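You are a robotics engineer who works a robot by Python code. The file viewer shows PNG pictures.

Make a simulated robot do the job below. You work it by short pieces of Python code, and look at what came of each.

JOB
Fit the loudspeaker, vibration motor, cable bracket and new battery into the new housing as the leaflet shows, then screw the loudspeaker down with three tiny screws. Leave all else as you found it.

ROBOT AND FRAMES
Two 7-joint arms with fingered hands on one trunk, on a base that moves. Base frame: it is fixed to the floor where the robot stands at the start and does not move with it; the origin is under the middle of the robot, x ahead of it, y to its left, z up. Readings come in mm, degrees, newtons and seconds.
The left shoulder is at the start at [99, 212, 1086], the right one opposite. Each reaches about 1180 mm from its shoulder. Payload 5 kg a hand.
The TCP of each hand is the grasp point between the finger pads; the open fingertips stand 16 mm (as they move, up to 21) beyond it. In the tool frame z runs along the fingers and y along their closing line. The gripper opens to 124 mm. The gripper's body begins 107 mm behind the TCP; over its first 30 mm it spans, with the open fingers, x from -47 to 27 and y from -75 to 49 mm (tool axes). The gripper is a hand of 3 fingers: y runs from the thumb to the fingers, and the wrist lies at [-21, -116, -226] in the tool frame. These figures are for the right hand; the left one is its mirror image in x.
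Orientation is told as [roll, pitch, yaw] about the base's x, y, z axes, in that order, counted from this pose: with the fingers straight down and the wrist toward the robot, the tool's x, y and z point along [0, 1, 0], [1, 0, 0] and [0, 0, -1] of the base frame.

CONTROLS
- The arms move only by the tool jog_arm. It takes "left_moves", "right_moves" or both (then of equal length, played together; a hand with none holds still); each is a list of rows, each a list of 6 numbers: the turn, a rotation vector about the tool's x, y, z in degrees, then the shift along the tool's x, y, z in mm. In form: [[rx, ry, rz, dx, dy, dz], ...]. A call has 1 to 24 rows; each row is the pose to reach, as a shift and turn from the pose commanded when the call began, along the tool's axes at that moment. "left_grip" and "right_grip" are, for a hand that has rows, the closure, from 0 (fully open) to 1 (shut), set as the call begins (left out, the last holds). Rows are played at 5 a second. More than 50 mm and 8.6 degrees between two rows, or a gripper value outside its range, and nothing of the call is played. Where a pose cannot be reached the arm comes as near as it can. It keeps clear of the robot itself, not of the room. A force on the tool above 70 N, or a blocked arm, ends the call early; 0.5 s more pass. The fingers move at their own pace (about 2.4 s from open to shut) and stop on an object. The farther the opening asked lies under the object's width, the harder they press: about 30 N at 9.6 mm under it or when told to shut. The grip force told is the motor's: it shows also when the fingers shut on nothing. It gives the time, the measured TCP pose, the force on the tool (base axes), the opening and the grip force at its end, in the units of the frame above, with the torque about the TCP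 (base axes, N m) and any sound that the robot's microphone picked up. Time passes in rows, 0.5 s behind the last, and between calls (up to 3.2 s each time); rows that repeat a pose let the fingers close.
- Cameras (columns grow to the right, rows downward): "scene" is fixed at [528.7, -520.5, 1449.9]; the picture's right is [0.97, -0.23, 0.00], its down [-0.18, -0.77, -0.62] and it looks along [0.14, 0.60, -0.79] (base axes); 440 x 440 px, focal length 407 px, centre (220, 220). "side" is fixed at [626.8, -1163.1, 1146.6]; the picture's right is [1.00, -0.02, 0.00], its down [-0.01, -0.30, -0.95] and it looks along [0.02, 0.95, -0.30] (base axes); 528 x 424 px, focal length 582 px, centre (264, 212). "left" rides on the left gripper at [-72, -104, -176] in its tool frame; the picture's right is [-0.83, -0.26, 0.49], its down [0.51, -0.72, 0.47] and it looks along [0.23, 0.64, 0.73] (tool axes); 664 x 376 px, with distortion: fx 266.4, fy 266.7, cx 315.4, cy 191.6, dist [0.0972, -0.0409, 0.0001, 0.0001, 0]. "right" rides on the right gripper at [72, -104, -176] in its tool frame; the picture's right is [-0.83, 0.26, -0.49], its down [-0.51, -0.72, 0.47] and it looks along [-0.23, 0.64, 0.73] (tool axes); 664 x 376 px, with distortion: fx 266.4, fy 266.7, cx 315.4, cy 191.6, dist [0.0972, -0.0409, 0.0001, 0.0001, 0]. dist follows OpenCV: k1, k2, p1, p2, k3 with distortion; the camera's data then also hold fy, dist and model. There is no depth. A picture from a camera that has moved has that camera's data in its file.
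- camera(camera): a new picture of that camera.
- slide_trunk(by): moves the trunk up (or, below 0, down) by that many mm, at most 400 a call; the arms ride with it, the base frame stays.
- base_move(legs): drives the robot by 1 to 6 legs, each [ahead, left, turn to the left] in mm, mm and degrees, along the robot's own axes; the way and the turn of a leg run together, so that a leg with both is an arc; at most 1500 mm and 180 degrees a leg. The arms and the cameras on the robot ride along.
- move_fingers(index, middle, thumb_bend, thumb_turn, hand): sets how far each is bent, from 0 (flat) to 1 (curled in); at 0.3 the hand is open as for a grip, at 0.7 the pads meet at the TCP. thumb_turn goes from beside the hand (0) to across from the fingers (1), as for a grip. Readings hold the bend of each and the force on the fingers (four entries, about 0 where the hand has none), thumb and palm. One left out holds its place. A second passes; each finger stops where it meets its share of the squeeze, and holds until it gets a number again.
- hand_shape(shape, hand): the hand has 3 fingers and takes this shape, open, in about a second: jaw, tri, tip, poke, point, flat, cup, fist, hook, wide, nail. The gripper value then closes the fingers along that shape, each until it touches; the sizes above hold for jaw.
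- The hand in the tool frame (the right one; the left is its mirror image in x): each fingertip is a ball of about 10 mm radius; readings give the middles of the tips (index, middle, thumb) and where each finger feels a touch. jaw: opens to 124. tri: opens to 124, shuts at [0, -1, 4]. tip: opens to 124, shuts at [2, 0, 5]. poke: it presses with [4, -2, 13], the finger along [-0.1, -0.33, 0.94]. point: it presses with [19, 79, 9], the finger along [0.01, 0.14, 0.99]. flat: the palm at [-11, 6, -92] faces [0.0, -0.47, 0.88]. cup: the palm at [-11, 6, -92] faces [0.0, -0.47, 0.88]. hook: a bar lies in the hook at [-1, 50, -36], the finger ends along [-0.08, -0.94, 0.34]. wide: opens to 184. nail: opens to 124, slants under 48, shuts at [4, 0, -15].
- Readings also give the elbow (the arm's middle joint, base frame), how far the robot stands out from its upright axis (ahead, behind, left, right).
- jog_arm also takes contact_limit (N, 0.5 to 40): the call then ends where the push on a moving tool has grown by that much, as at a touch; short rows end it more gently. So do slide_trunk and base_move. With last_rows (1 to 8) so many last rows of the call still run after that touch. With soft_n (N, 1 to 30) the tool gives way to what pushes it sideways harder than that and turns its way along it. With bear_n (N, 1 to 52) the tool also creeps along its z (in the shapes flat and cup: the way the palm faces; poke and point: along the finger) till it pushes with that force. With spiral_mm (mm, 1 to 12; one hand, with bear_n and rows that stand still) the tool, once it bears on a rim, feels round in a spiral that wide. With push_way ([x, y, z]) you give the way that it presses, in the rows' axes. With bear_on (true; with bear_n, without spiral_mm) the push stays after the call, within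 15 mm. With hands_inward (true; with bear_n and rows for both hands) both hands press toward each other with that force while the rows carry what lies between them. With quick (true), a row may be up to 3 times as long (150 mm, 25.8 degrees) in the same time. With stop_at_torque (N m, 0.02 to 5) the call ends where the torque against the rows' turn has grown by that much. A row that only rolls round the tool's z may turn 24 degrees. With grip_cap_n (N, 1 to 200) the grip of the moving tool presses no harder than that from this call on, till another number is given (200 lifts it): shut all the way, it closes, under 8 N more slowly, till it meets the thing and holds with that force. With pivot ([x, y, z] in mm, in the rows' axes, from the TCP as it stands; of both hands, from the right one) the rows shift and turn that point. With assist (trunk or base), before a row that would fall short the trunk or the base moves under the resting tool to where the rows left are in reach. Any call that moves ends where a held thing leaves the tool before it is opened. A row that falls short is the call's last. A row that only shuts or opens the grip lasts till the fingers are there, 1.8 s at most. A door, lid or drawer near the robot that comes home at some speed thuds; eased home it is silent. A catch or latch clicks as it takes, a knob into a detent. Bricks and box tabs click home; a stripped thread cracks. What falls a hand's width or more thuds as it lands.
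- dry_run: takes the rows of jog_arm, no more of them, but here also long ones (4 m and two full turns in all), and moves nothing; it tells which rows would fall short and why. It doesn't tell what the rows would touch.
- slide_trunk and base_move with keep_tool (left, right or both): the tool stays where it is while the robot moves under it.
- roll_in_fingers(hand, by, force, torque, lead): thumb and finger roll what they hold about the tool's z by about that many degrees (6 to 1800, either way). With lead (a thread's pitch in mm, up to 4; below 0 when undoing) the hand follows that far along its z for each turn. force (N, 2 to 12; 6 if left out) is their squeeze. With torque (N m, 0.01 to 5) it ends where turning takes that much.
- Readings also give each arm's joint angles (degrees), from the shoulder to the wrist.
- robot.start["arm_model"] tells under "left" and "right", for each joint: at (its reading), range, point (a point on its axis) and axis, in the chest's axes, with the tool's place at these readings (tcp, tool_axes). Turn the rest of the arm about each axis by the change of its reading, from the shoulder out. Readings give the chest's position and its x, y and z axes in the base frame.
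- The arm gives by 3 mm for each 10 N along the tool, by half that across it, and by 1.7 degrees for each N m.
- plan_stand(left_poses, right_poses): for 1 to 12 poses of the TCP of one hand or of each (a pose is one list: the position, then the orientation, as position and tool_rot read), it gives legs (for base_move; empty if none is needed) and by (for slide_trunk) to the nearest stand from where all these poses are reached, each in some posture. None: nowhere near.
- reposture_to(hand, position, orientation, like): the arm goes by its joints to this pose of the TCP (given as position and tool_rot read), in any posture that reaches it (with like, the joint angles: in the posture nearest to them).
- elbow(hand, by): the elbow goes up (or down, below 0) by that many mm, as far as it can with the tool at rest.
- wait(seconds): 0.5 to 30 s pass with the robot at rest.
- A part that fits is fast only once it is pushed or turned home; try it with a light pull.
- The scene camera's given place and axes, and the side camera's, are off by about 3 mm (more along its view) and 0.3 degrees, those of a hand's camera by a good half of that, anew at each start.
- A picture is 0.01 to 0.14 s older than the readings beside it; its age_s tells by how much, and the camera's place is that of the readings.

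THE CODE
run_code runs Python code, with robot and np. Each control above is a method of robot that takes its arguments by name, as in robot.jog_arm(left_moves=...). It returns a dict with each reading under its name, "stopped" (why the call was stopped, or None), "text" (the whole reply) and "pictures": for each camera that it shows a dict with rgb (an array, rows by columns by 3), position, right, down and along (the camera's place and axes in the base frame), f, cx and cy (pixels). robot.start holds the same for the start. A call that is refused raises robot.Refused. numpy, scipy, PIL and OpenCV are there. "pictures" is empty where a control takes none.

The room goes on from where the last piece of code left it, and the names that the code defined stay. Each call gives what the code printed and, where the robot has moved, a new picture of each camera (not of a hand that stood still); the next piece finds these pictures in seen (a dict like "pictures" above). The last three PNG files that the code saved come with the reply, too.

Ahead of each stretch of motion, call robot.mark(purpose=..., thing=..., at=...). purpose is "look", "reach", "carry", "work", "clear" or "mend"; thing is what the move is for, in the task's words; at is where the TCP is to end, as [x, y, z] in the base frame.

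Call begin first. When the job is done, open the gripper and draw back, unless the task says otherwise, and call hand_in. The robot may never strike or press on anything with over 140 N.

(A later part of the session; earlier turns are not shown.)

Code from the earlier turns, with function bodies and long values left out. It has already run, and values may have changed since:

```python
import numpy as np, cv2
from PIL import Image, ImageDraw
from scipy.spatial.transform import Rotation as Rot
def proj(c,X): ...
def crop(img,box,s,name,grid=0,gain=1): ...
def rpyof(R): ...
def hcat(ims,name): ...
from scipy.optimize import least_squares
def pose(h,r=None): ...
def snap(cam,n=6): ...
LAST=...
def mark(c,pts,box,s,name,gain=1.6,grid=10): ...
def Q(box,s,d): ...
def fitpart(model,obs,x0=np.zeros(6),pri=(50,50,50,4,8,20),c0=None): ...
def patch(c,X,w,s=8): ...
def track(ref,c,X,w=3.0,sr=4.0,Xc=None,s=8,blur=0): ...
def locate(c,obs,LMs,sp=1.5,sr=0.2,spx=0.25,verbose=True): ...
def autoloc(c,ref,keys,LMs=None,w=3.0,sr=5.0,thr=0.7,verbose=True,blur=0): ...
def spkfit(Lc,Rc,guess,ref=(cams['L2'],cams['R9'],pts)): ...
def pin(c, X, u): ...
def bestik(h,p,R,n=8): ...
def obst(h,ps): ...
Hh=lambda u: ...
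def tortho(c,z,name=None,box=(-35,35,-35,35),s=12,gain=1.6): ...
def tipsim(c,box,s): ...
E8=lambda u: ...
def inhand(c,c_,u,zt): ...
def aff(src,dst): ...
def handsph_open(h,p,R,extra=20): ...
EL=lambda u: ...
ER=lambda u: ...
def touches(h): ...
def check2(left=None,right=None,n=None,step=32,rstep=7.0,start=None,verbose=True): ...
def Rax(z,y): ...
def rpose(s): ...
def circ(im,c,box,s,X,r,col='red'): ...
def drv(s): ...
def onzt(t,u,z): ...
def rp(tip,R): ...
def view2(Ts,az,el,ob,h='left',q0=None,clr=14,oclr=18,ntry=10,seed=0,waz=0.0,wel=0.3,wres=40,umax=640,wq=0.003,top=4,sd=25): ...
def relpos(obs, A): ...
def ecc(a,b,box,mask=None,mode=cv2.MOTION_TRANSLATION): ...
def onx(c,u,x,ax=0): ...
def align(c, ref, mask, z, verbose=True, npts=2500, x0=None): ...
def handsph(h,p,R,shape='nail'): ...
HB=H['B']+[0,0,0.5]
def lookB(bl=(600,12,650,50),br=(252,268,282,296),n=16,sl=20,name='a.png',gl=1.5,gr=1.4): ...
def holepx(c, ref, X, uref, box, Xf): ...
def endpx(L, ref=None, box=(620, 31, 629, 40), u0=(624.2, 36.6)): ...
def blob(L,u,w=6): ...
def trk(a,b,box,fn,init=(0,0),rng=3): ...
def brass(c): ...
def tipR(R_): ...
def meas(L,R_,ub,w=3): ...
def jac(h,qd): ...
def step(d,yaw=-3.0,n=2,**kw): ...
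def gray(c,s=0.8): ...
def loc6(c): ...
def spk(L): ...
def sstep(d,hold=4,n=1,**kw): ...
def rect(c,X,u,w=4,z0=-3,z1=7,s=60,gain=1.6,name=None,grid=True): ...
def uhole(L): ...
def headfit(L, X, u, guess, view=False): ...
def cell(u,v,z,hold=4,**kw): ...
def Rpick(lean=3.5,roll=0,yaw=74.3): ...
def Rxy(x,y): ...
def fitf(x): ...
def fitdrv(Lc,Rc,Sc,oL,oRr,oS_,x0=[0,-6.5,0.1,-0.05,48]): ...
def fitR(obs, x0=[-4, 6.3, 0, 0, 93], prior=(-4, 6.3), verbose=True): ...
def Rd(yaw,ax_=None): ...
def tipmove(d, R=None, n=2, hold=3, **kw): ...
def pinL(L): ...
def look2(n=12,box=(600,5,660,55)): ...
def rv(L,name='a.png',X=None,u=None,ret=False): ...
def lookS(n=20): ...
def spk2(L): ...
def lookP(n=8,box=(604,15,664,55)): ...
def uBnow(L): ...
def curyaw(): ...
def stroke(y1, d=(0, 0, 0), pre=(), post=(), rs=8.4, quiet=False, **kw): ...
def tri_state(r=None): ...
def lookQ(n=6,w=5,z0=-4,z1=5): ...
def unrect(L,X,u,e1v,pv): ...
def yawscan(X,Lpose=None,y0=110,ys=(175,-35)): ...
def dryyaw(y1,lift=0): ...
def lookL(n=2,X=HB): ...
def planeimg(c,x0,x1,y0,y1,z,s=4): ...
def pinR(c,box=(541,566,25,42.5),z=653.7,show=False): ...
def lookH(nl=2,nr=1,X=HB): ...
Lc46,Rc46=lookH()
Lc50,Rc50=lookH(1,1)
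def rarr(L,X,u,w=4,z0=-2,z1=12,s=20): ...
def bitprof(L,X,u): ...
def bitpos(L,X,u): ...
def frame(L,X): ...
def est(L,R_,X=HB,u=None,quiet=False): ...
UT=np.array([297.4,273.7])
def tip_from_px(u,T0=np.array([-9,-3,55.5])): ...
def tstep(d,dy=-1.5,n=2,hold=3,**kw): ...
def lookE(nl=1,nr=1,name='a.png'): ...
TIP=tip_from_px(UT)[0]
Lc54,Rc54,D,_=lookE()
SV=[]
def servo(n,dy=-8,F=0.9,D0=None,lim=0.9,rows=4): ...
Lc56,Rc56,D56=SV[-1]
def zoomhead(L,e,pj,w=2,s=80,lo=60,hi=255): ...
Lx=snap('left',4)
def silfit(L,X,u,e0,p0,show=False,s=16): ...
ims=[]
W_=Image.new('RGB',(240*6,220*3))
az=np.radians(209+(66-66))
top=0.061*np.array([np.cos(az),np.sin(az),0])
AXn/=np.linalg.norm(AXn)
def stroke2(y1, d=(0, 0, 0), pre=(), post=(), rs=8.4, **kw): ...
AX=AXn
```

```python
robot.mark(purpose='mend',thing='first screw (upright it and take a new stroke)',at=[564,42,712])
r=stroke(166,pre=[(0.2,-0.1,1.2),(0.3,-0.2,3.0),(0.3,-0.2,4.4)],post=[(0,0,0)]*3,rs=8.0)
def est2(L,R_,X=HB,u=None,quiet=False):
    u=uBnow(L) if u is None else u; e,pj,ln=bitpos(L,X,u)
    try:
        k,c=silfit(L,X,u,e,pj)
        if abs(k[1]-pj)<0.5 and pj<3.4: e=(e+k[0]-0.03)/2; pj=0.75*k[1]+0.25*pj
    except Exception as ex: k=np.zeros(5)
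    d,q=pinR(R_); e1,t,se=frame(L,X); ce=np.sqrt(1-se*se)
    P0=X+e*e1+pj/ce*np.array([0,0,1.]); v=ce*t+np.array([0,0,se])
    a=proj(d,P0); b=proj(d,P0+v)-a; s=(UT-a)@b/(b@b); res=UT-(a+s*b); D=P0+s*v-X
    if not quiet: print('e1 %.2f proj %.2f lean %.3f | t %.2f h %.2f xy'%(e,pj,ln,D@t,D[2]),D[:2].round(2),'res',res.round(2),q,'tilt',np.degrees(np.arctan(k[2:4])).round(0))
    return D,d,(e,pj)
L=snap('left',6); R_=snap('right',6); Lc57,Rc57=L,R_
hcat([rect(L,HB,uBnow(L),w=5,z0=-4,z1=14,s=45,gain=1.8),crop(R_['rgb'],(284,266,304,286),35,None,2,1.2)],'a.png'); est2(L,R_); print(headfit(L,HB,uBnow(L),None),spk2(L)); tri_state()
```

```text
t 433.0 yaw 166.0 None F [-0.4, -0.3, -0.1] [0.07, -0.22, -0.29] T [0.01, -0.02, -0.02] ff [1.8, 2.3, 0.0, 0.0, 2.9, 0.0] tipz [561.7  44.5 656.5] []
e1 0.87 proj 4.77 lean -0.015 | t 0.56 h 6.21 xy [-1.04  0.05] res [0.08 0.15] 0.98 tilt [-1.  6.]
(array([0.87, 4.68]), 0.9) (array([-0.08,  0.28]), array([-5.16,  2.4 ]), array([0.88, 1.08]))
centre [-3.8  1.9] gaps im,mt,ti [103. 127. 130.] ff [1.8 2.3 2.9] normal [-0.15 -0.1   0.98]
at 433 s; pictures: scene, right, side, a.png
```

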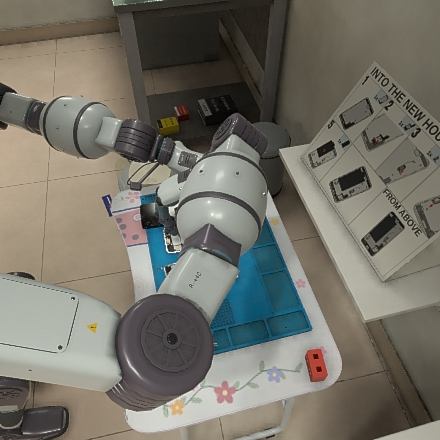

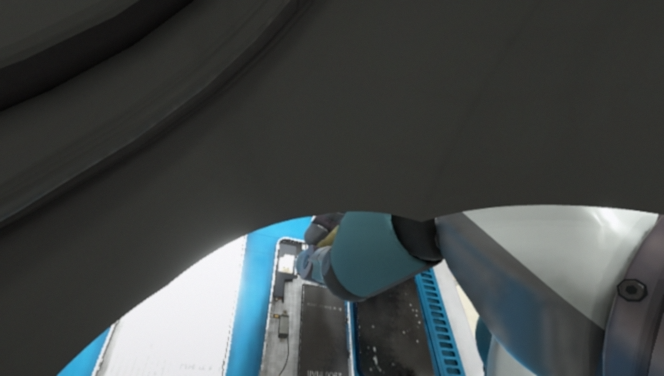

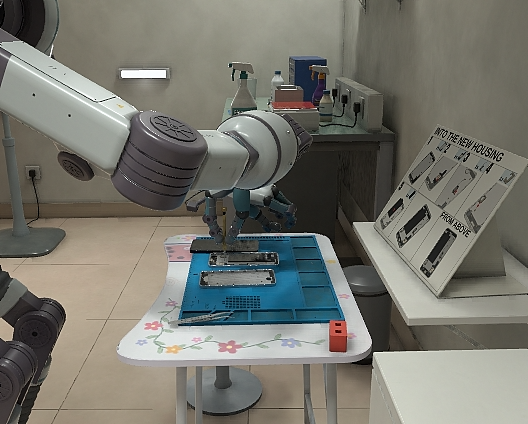

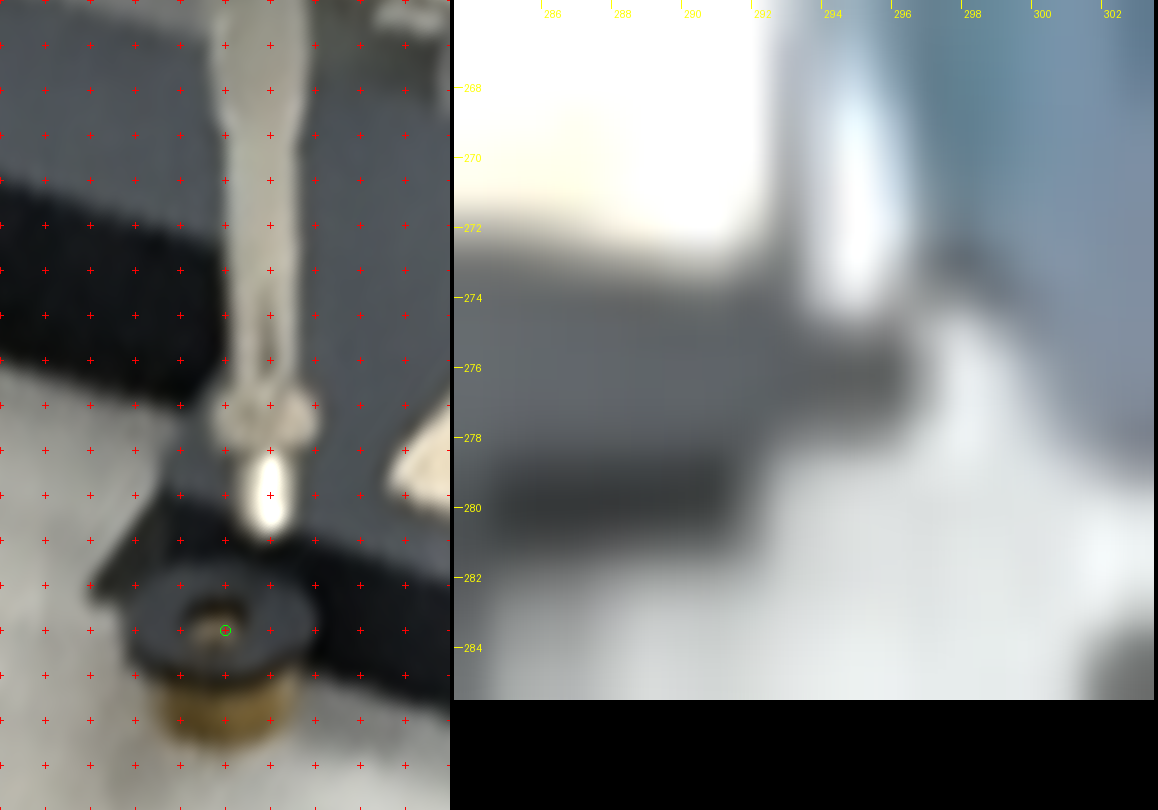

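```python
def lookE(nl=1,nr=1,name='a.png'):
    L=snap('left',nl); R_=snap('right',nr); u=uBnow(L); D,d,ep=est2(L,R_,HB,u)
    im=rect(L,HB,u,w=3,z0=-3,z1=5,s=70,gain=1.9,name=name); return L,R_,D,im
robot.mark(purpose='work',thing='first screw into the loudspeaker middle boss',at=[565,42,707.5])
r=tstep((0.7,-0.3,-2.4),dy=-2.5,n=3,hold=2); L,R_,D,im=lookE(3,3); SV=[(L,R_,D)]
```

```text
t 434.1 yaw 163.7 None F [0.11, -0.06, 0.32] ff [1.8 2.3 3. ]
e1 0.64 proj 2.74 lean -0.016 | t 0.06 h 3.37 xy [-0.58 -0.27] res [0.09 0.15] 0.98 tilt [ 0. 10.]
at 434 s; pictures: scene, side, a.png
```

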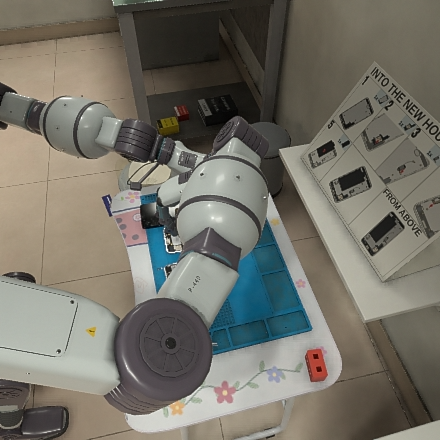

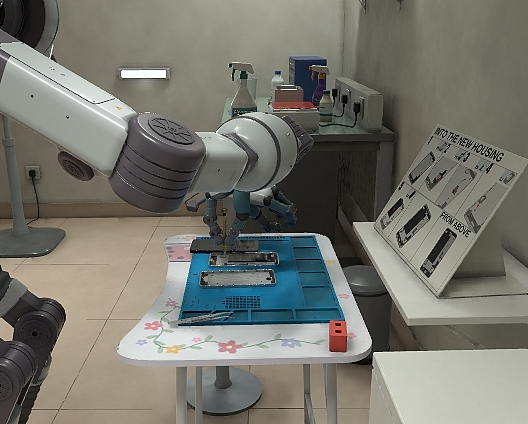

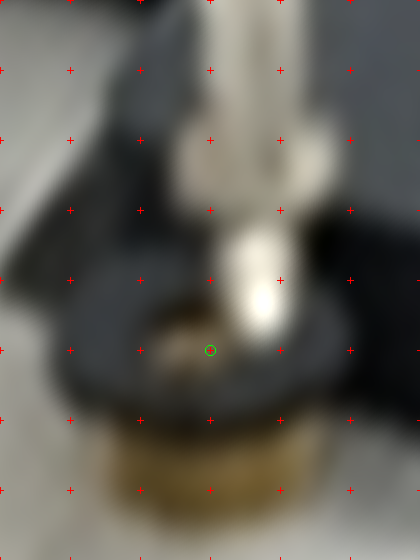

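```python
r=tstep((0.55,0.28,-0.2),dy=-2.0,n=2,hold=2); L,R_,D,im=lookE(3,3); SV=[(L,R_,D)]
```

```text
t 435.1 yaw 162.0 None F [-0.5, 0.33, -0.72] ff [1.8 2.2 3.1]
e1 -0.19 proj 2.99 lean -0.020 | t -0.51 h 3.29 xy [ 0.42 -0.35] res [0.09 0.14] 0.98 tilt [-23. -10.]
at 438 s; pictures: scene, side, a.png
```

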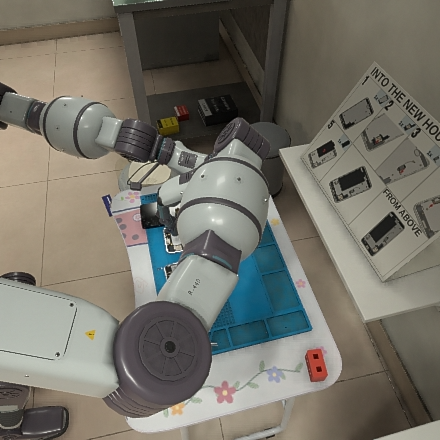

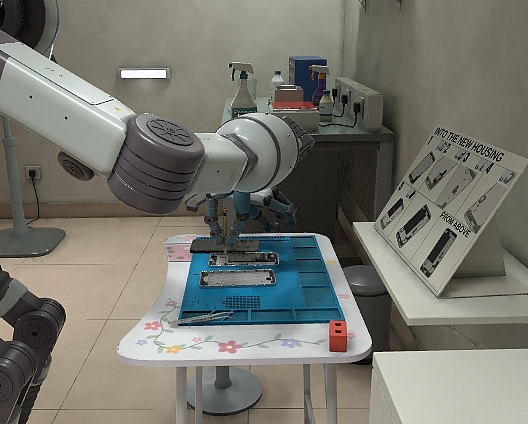

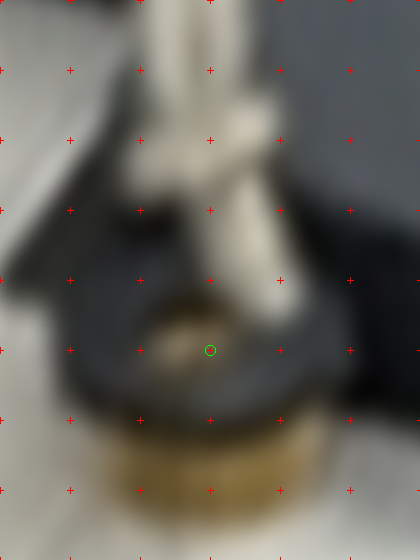

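```python
def recal(L,R_,tt,X=HB,u=None):
    global UT,TIP
    D,d,(e,pj)=est2(L,R_,X,u,quiet=True); e1,t,se=frame(L,X); ce=np.sqrt(1-se*se)
    UT=proj(d,X+e*e1+tt*t+np.array([0,0,(pj+se*tt)/ce])); TIP=tip_from_px(UT)[0]; print('UT',UT.round(2),'TIP',TIP.round(1))
recal(L,R_,-1.15)
r=tstep((-0.5,0.7,0.25),dy=-2.0,n=2,hold=2); L,R_,D,im=lookE(2,2); SV=[(L,R_,D)]
```

```text
UT [296.6  274.02] TIP [-10.   -1.4  55.6]
t 439.0 yaw 159.4 None F [0.01, -0.36, -0.6] ff [1.8 2.2 3.1]
e1 -0.35 proj 2.27 lean -0.026 | t 0.11 h 2.84 xy [0.25 0.26] res [-0.04 -0.06] 0.97 tilt [-0. 55.]
at 439 s; pictures: scene, side, a.png
```

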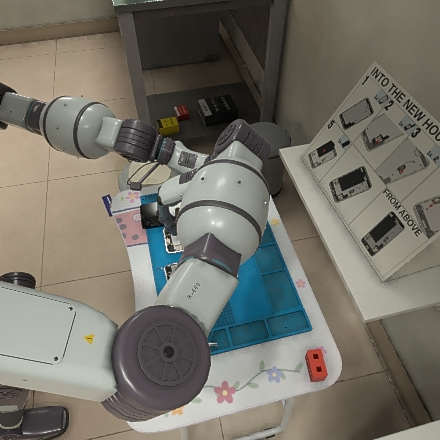

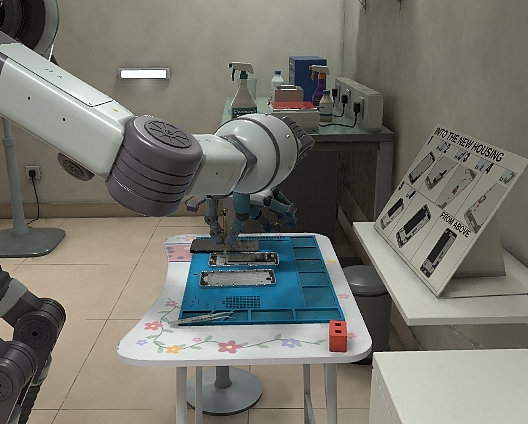

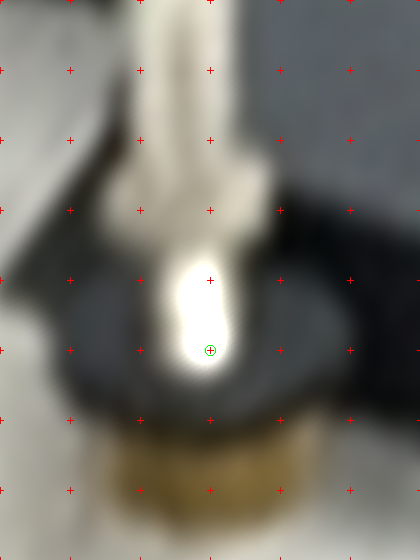

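```python
def servo(n,dy=-8,h0=1.85,lim=0.8,rows=4,first=None,tgt=(0.05,0.0)):
    ims=[]; D=SV[-1][2]
    for k in range(n):
        fz=LAST['right_mean force'][2]+0.25
        hh=D[2] if fz<0.6 else min(D[2],1.7-0.4*fz)
        d=np.r_[-0.55*(D[:2]-np.array(tgt)),np.clip(0.5*(h0-hh),-0.35,0.4)]
        if k==0 and first is not None: d=np.array(first[0],float)
        r=tstep(d,dy=first[1] if (k==0 and first is not None) else dy,n=rows,hold=2); L,R_,D,im=lookE(name=None); ims.append(im.resize((240,320))); SV.append((L,R_,D))
        if np.hypot(*D[:2])>lim or r['stopped']: break
    hcat(ims,'a.png')
servo(6,first=((-0.15,-0.2,-0.8),-3))
```

```text
t 440.6 yaw 156.4 None F [-0.15, 0.29, -0.31] ff [1.8 2.3 3. ]
e1 -0.24 proj 1.77 lean -0.025 | t -0.24 h 1.99 xy [ 0.33 -0.09] res [-0.08 -0.11] 0.97 tilt [-0. 14.]
t 442.3 yaw 148.5 None F [-0.3, 0.15, -0.25] ff [1.7 2.3 3. ]
e1 -0.48 proj 1.89 lean -0.024 | t -0.33 h 2.07 xy [ 0.58 -0.04] res [-0.21 -0.23] 0.97 tilt [-8.  2.]
t 443.7 yaw 140.5 None F [0.21, -0.11, -0.41] ff [1.8 2.3 3. ]
e1 -0.51 proj 1.34 lean -0.026 | t 0.45 h 1.95 xy [0.22 0.64] res [-0.43 -0.36] 0.97 tilt [-0. 55.]
t 445.3 yaw 132.4 None F [-0.11, 0.1, -0.04] ff [1.8 2.3 3.1]
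e1 0.02 proj 2.14 lean -0.020 | t -0.63 h 2.17 xy [ 0.3  -0.55] res [-0.46 -0.31] 0.97 tilt [ 4. 13.]
t 447.3 yaw 124.4 None F [-0.28, 0.06, -0.09] ff [1.7 2.3 3.1]
e1 -0.55 proj 1.37 lean -0.019 | t 0.04 h 1.70 xy [0.46 0.3 ] res [-1.16 -0.61] 0.96 tilt [-4. 47.]
t 449.5 yaw 116.4 None F [0.05, -0.08, 0.29] ff [1.9 2.3 3. ]
e1 -0.42 proj 1.49 lean -0.027 | t -0.30 h 1.61 xy [ 0.51 -0.05] res [-0.44 -0.17] 0.95 tilt [-3. 18.]
at 451 s; pictures: scene, right, side, a.png
```

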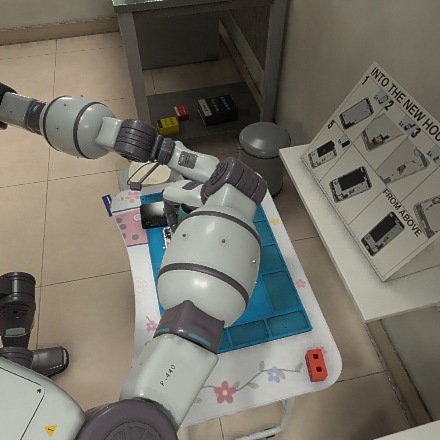

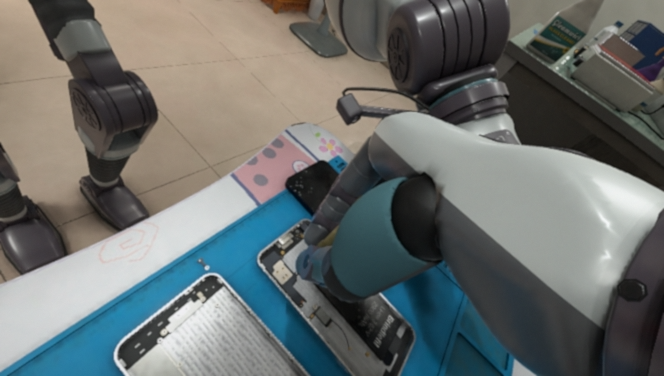

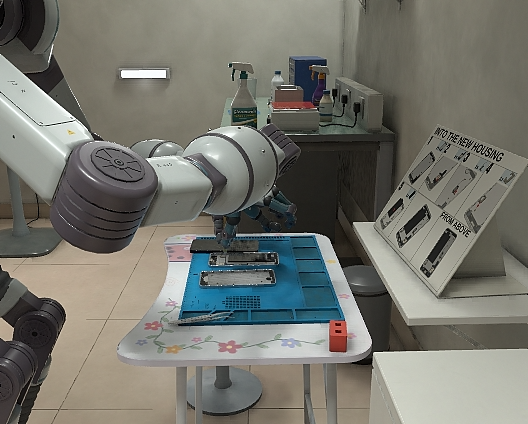

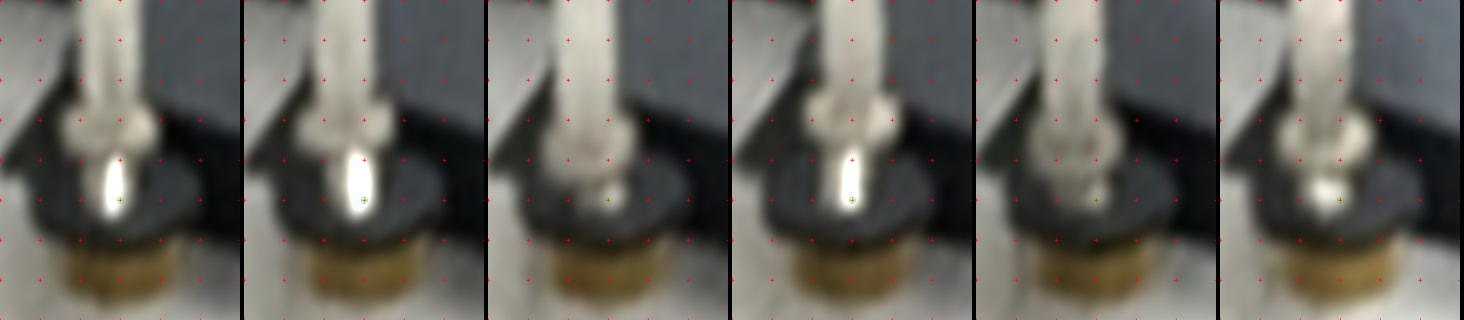

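```python
FF=np.array([-0.2,0.0])
def servo(n,dy=-8,h0=1.85,lim=0.8,rows=4,first=None,tgt=(0.0,0.0),g=0.45):
    global FF
    ims=[]; D=SV[-1][2]
    for k in range(n):
        fz=LAST['right_mean force'][2]+0.25
        hh=D[2] if fz<0.7 else min(D[2],h0+0.1-0.4*fz)
        er=D[:2]-np.array(tgt); FF=Rot.from_rotvec([0,0,np.radians(dy)*0.5]).as_matrix()[:2,:2]@FF-0.08*er
        d=np.r_[-g*er+FF*abs(dy)/8,np.clip(0.5*(h0-hh),-0.35,0.4)]
        if k==0 and first is not None: d=np.array(first[0],float)
        r=tstep(d,dy=first[1] if (k==0 and first is not None) else dy,n=rows,hold=2); L,R_,D,im=lookE(name=None); ims.append(im.resize((240,320))); SV.append((L,R_,D))
        if np.hypot(*(D[:2]-np.array(tgt)))>lim or r['stopped']: break
    hcat(ims,'a.png')
servo(6,h0=1.55,tgt=(0.15,-0.26))
```

```text
t 454.4 yaw 108.6 None F [0.01, -0.49, -0.48] ff [1.9 2.3 2.9]
e1 -0.28 proj 1.38 lean -0.014 | t -0.29 h 1.48 xy [ 0.39 -0.11] res [-0.85 -0.23] 0.93 tilt [-1. 13.]
t 457.2 yaw 100.6 None F [0.33, -0.15, -0.29] ff [1.9 2.3 3. ]
e1 0.69 proj 1.73 lean -0.016 | t -0.62 h 1.67 xy [-0.29 -0.88] res [-0.47 -0.08] 0.93 tilt [22. -0.]
t 461.0 yaw 92.6 None F [0.09, -0.14, -0.15] ff [1.9 2.2 3.1]
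e1 0.61 proj 0.76 lean -0.022 | t 0.34 h 1.16 xy [-0.7  -0.01] res [-0.33 -0.02] 0.91 tilt [-5.  8.]
at 461 s; pictures: scene, right, side, a.png
```

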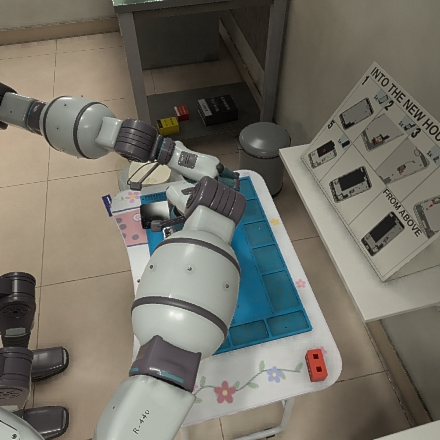

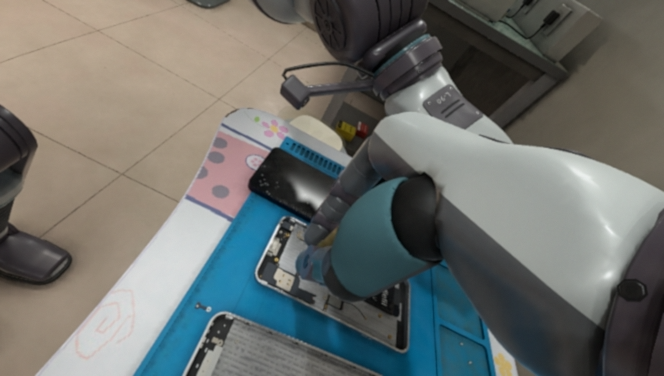

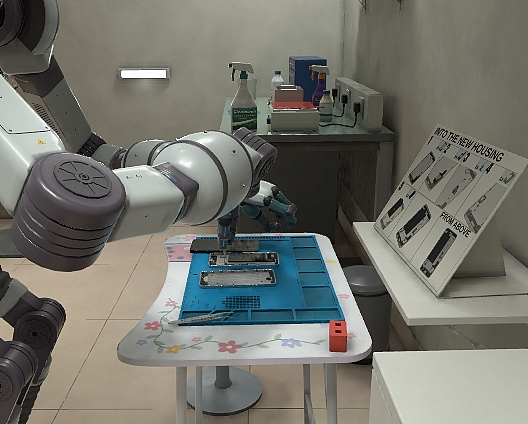

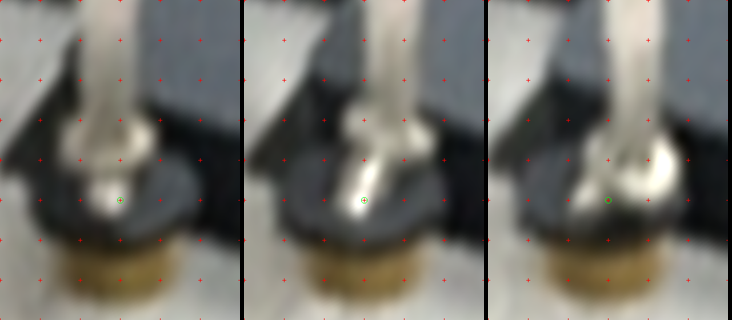

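```python
names=sorted([k for k in globals() if (k.startswith('Lc') or k.startswith('Lb')) and k[2:].isdigit()],key=lambda k:(k[1],int(k[2:]))); print(names)
ims=[]
for k in names:
    if k[1]=='c' and int(k[2:])>40: continue
    L=globals()[k]
    try:
        im=rect(L,HB,uBnow(L),w=6,z0=-4,z1=14,s=16,gain=1.6,grid=False); ImageDraw.Draw(im).text((2,2),k,fill='yellow'); ims.append(im)
    except Exception as ex: pass
W_=Image.new('RGB',(192*9,288*((len(ims)+8)//9)))
for i,im in enumerate(ims): W_.paste(im,(192*(i%9),288*(i//9)))
W_.save('a.png')
```

```text
['Lb1', 'Lb2', 'Lb3', 'Lb4', 'Lb5', 'Lb6', 'Lb7', 'Lb8', 'Lb9', 'Lb10', 'Lb11', 'Lb12', 'Lb13', 'Lb14', 'Lb15', 'Lb16', 'Lb17', 'Lb18', 'Lb19', 'Lb20', 'Lb21', 'Lb22', 'Lb23', 'Lb24', 'Lb25', 'Lb26', 'Lc1', 'Lc2', 'Lc3', 'Lc4', 'Lc5', 'Lc6', 'Lc7', 'Lc8', 'Lc9', 'Lc10', 'Lc11', 'Lc12', 'Lc13', 'Lc14', 'Lc15', 'Lc16', 'Lc17', 'Lc18', 'Lc19', 'Lc20', 'Lc21', 'Lc22', 'Lc23', 'Lc24', 'Lc25', 'Lc26', 'Lc27', 'Lc28', 'Lc29', 'Lc30', 'Lc31', 'Lc32', 'Lc33', 'Lc34', 'Lc40', 'Lc41', 'Lc42', 'Lc43', 'Lc44', 'Lc45', 'Lc46', 'Lc47', 'Lc48', 'Lc49', 'Lc50', 'Lc51', 'Lc52', 'Lc53', 'Lc54', 'Lc55', 'Lc56', 'Lc57']
at 461 s; pictures: none, as the robot has not moved
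```

View a.png

```text
The path a.png is not an absolute path, it should start with `/`. Maybe you meant /a.png?
```

```python
print(len(ims),W_.size)
import os; print(os.getcwd())
if len(ims):
    W_.crop((0,0,W_.width,288*3)).save('a.png'); W_.crop((0,288*3,W_.width,W_.height)).save('b.png')
```

```text
61 (1728, 2016)
/workdir/runs/start0
at 461 s; pictures: a.png, b.png
```

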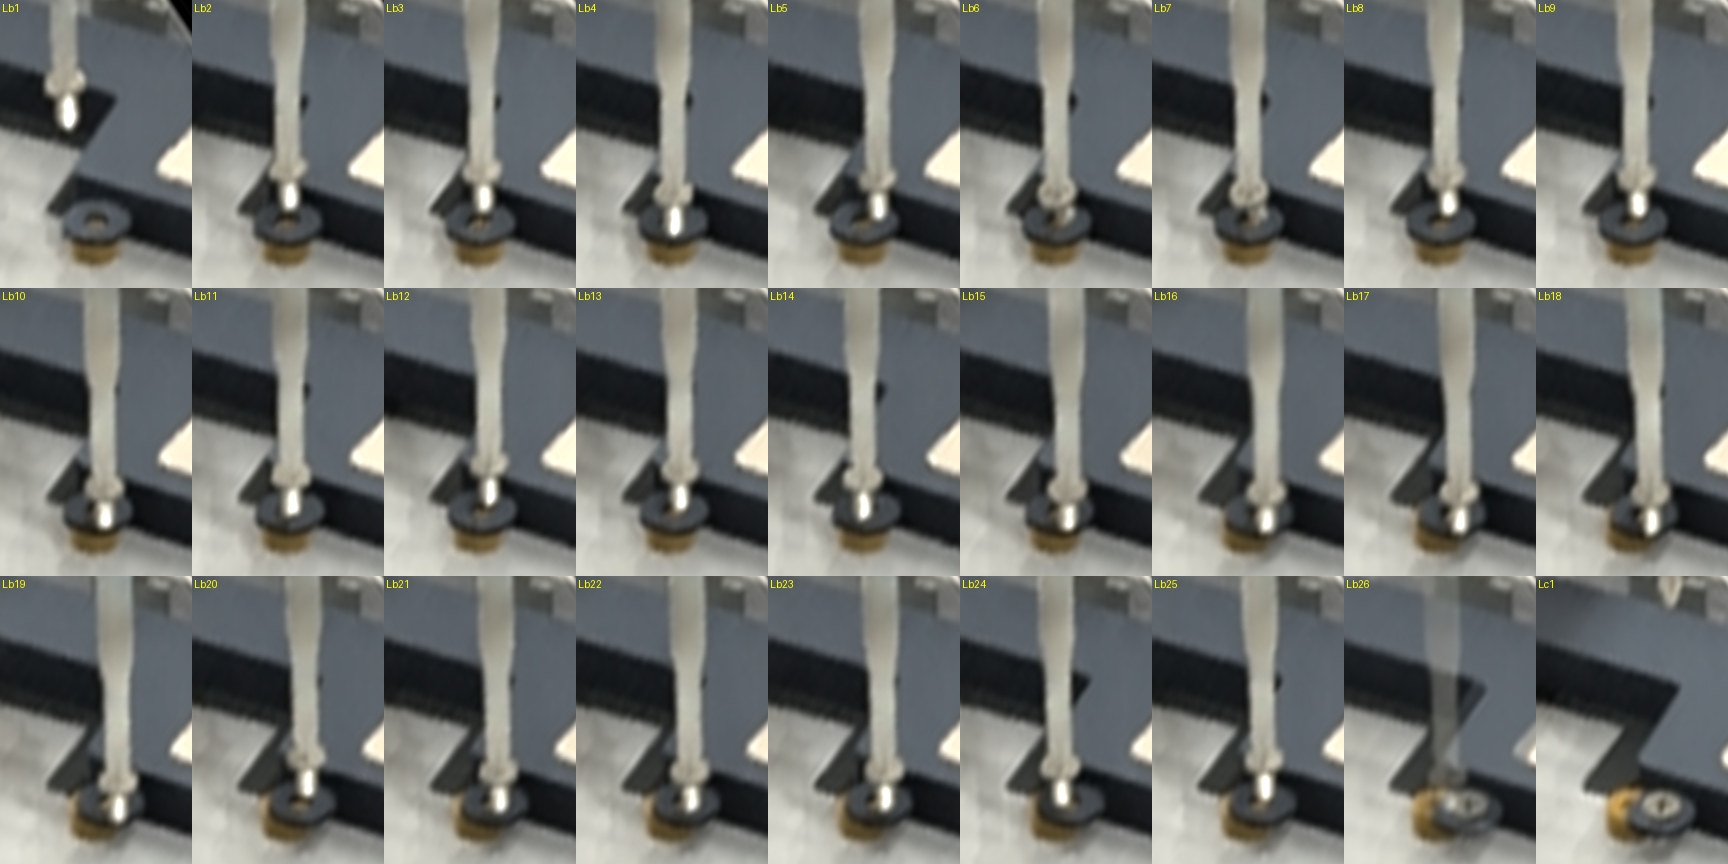

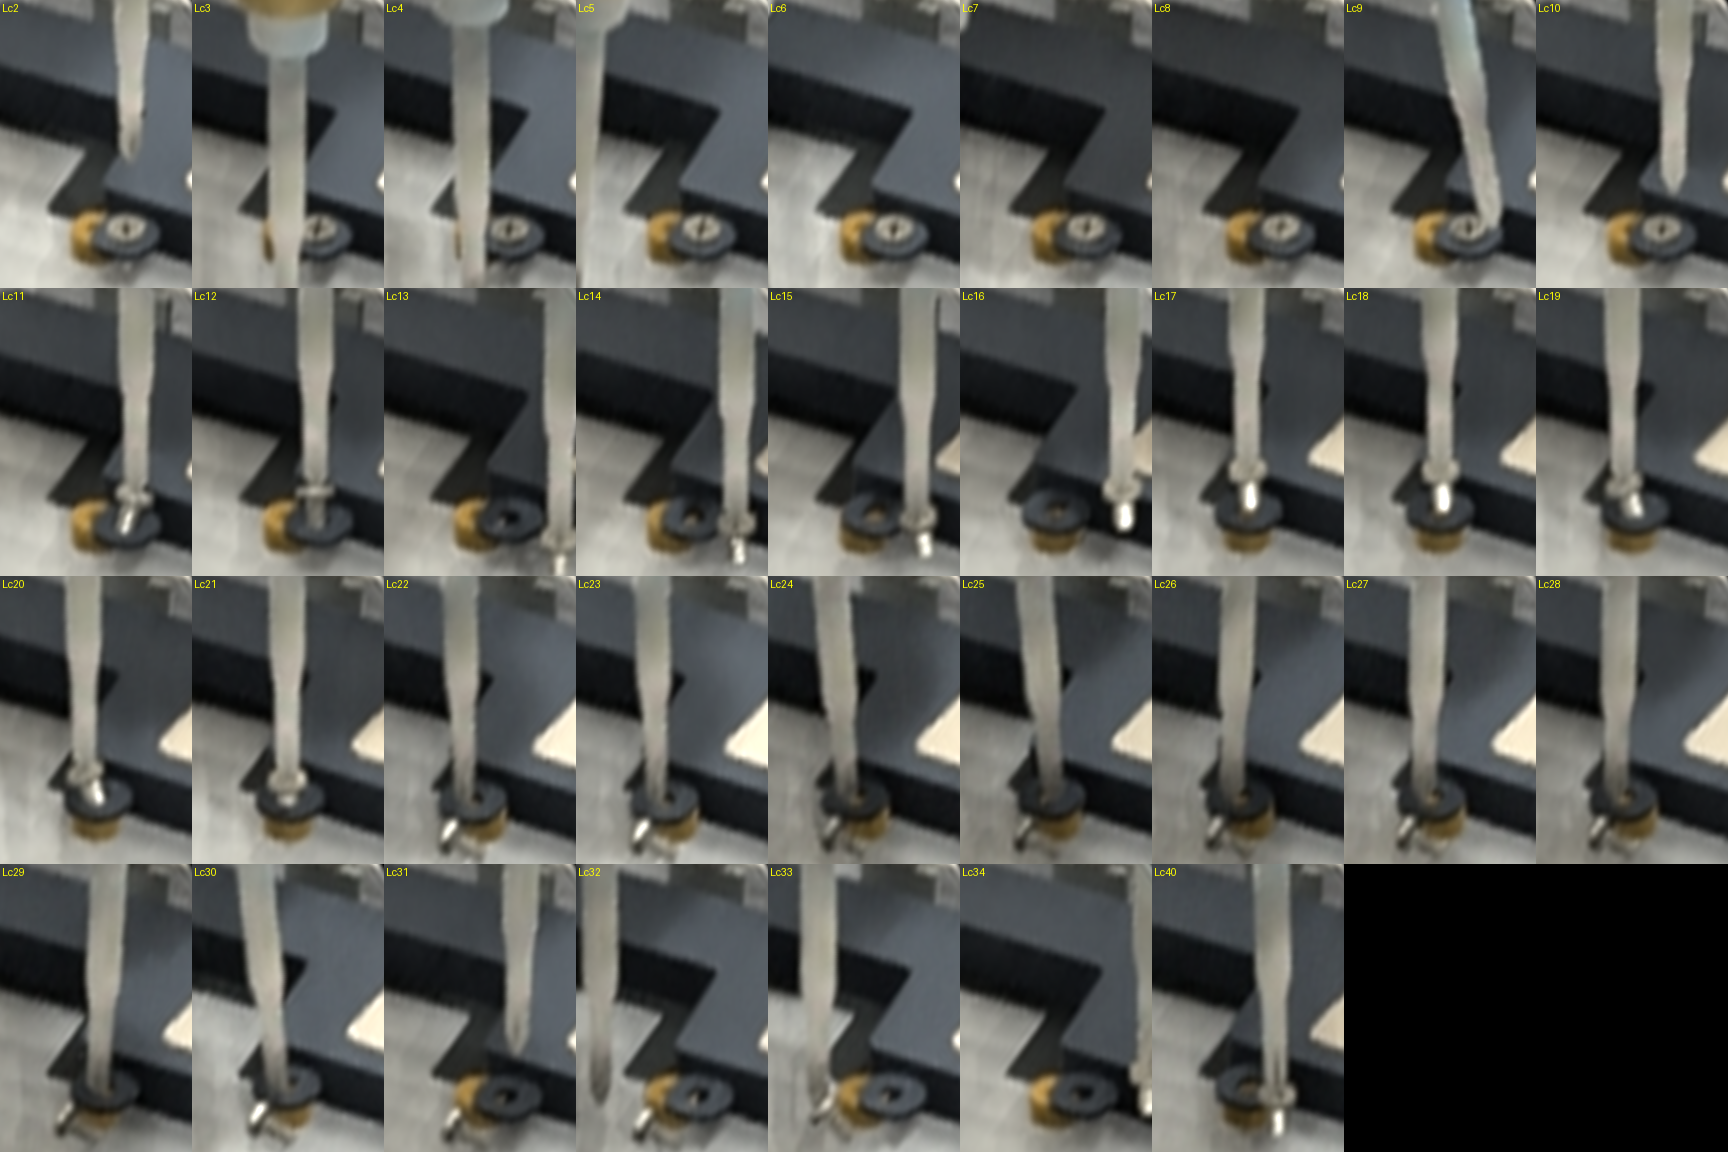

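```python
robot.mark(purpose='mend',thing='first screw (set upright in its hole)',at=[559,42,707.5])
r=tstep((0.8,-0.35,0.6),dy=-1.5,n=2,hold=2); L,R_,D,im=lookE(); SV.append((L,R_,D))
```

```text
t 462.2 yaw 91.1 None F [-0.32, 0.28, -0.25] ff [2.  2.3 3. ]
e1 -0.38 proj 2.16 lean -0.015 | t -0.62 h 2.19 xy [ 0.64 -0.35] res [-0.75 -0.03] 0.91 tilt [-3.  5.]
at 463 s; pictures: scene, side, a.png
```

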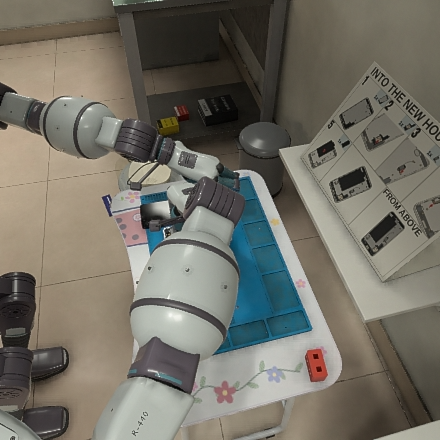

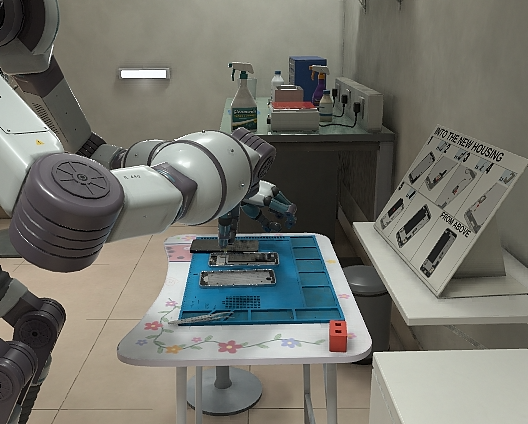

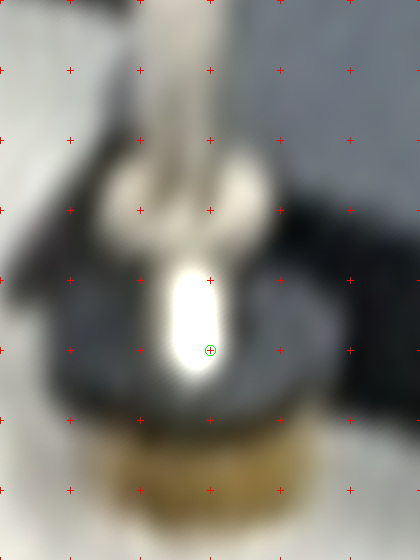

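```python
robot.mark(purpose='work',thing='first screw into the loudspeaker middle boss',at=[559,42,706])
r=tstep((-0.25,-0.1,-1.3),dy=-1.5,n=3,hold=3); L,R_,D,im=lookE(); SV.append((L,R_,D))
```

```text
t 464.2 yaw 89.4 None F [0.4, 0.02, 0.1] ff [1.9 2.3 3. ]
e1 0.88 proj 0.97 lean -0.030 | t -0.66 h 0.73 xy [-0.43 -1.01] res [-0.06 -0.  ] 0.9 tilt [-16.  -0.]
at 466 s; pictures: scene, side, a.png
```

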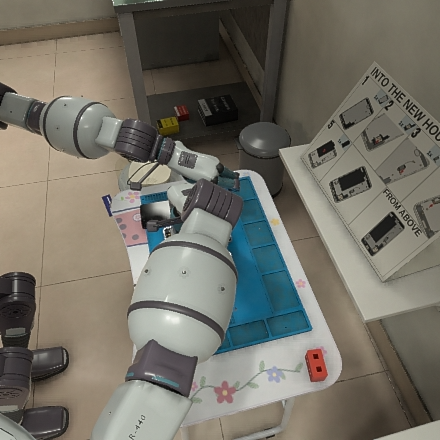

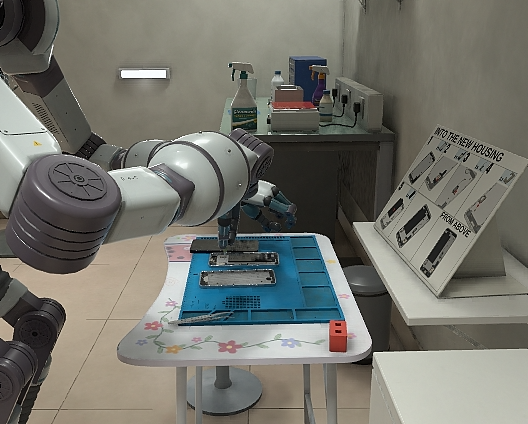

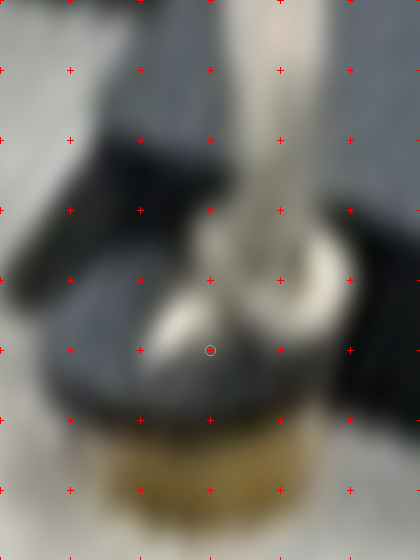

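```python
robot.mark(purpose='mend',thing='first screw (set upright in its hole)',at=[559,42,707.5])
r=tstep((0.4,0.2,1.2),dy=0,n=2,hold=2); L,R_,D,im=lookE(); SV.append((L,R_,D)); print(spk2(L))
```

```text
t 467.5 yaw 89.4 None F [0.06, 0.18, -0.36] ff [2.  2.3 2.9]
e1 0.40 proj 2.18 lean -0.013 | t -0.85 h 2.07 xy [ 0.08 -0.94] res [-0.82 -0.01] 0.9 tilt [11. 16.]
(array([0.05, 0.28]), array([-5.74,  3.14]), array([-0.42,  0.58]))
at 468 s; pictures: scene, side, a.png
```

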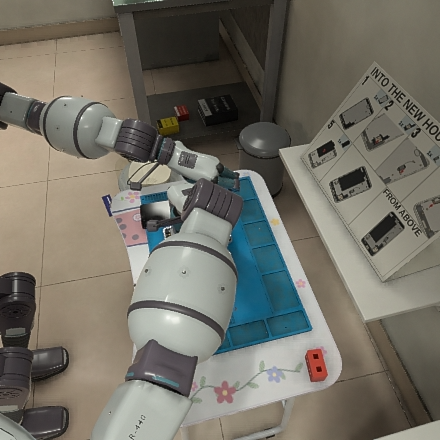

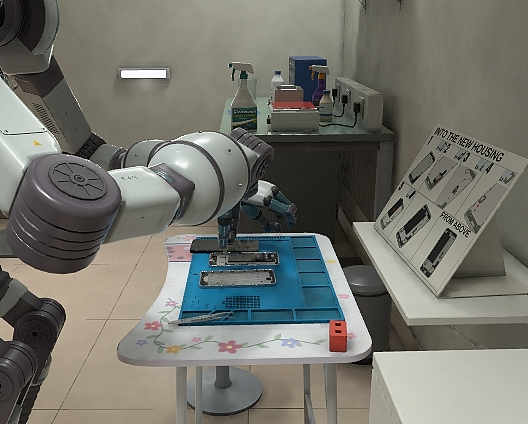

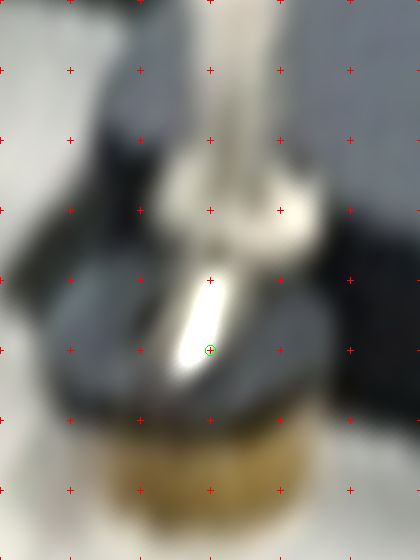

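```python
recal(L,R_,-0.25)
r=tstep((0.5,0.3,0.0),dy=0,n=1,hold=2); L,R_,D,im=lookE(); SV.append((L,R_,D))
```

```text
UT [297.44 273.24] TIP [-10.6  -0.3  55.6]
t 468.5 yaw 89.4 None F [-0.31, -0.01, -0.35] ff [1.9 2.4 3. ]
e1 -0.31 proj 1.51 lean -0.020 | t 0.55 h 2.22 xy [-0.    0.63] res [0.08 0.  ] 0.9 tilt [ 2. 12.]
at 469 s; pictures: scene, side, a.png
```

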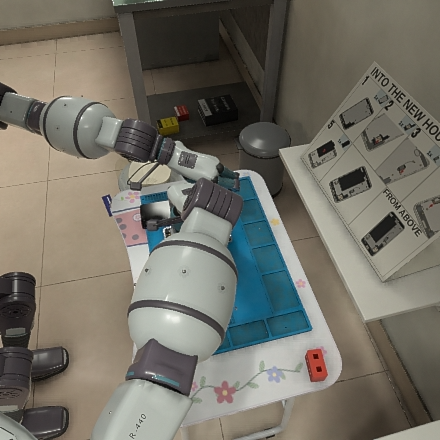

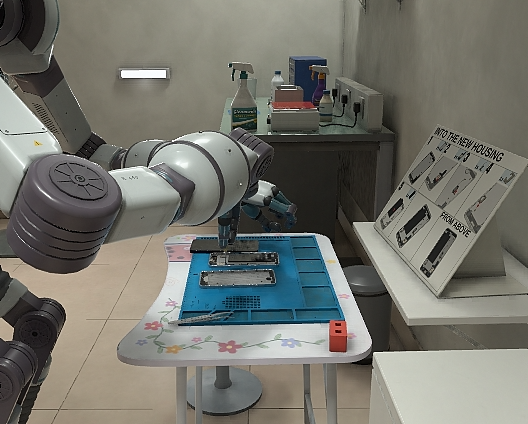

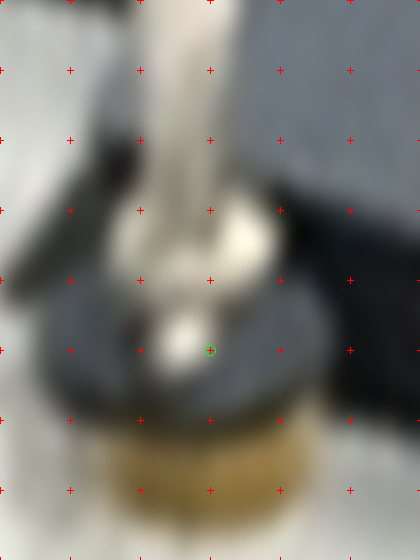

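```python
robot.mark(purpose='work',thing='first screw into the loudspeaker middle boss',at=[559,42,705.5])
r=tstep((0.05,-0.25,-1.1),dy=0,n=2,hold=3); L,R_,D,im=lookE(); SV.append((L,R_,D))
```

```text
t 469.7 yaw 89.4 None F [-0.11, -0.14, 1.04] ff [1.9 2.5 3.1]
e1 -0.49 proj 1.34 lean -0.013 | t 0.42 h 1.92 xy [0.22 0.61] res [-0.2 -0. ] 0.89 tilt [-2.  8.]
at 470 s; pictures: scene, side, a.png
```

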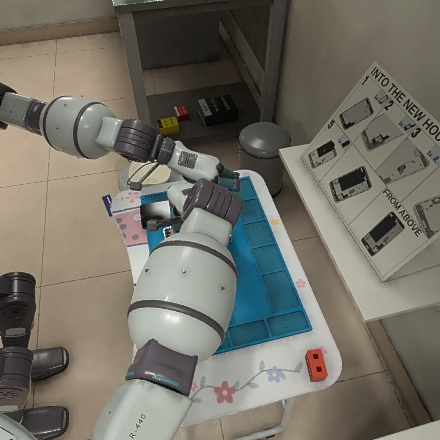

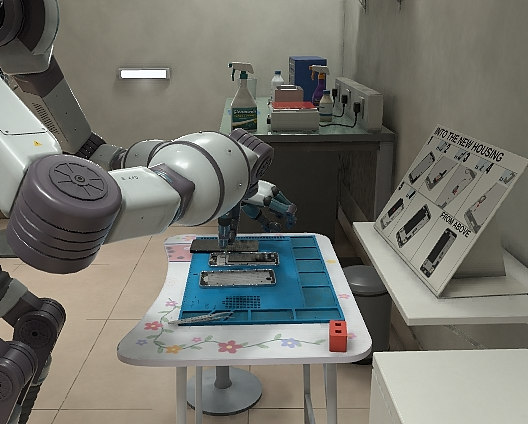

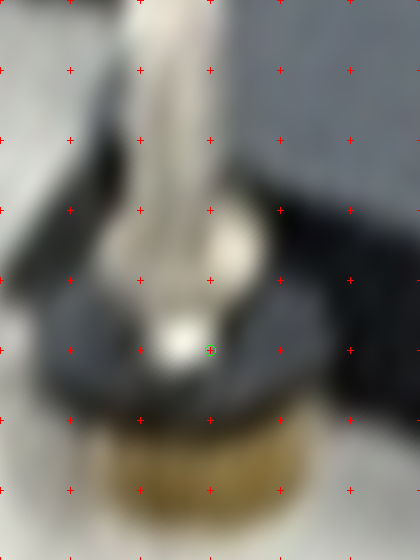

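```python
ims=[]
r=tstep((-0.1,-0.2,-1.0),dy=0,n=2,hold=2); L,R_,D,im=lookE(name=None); SV.append((L,R_,D)); ims.append(im)
e,pj=est2(L,R_,quiet=True)[2]
if abs(e+0.45)<0.3 and abs(pj-1.35)<0.25:
    r=tstep((0,0,-0.1),dy=-12,n=6,hold=2); L,R_,D,im=lookE(name=None); SV.append((L,R_,D)); ims.append(im)
hcat(ims,'a.png'); tri_state()
```

```text
t 470.7 yaw 89.4 None F [-0.37, 0.36, 2.53] ff [2.  2.6 3.3]
e1 -0.44 proj 1.27 lean -0.011 | t -0.75 h 1.03 xy [ 0.75 -0.43] res [0.04 0.  ] 0.89 tilt [-2.  4.]
t 472.4 yaw 77.5 None F [0.07, 0.03, 2.95] ff [2.  2.6 3.2]
e1 -0.35 proj 1.23 lean 0.003 | t -0.64 h 1.06 xy [ 0.62 -0.38] res [-1.1   0.15] 0.89 tilt [-1.  8.]
centre [-3.8  1.8] gaps im,mt,ti [103. 127. 130.] ff [2.  2.6 3.2] normal [-0.15 -0.1   0.98]
at 472 s; pictures: scene, right, side, a.png
```

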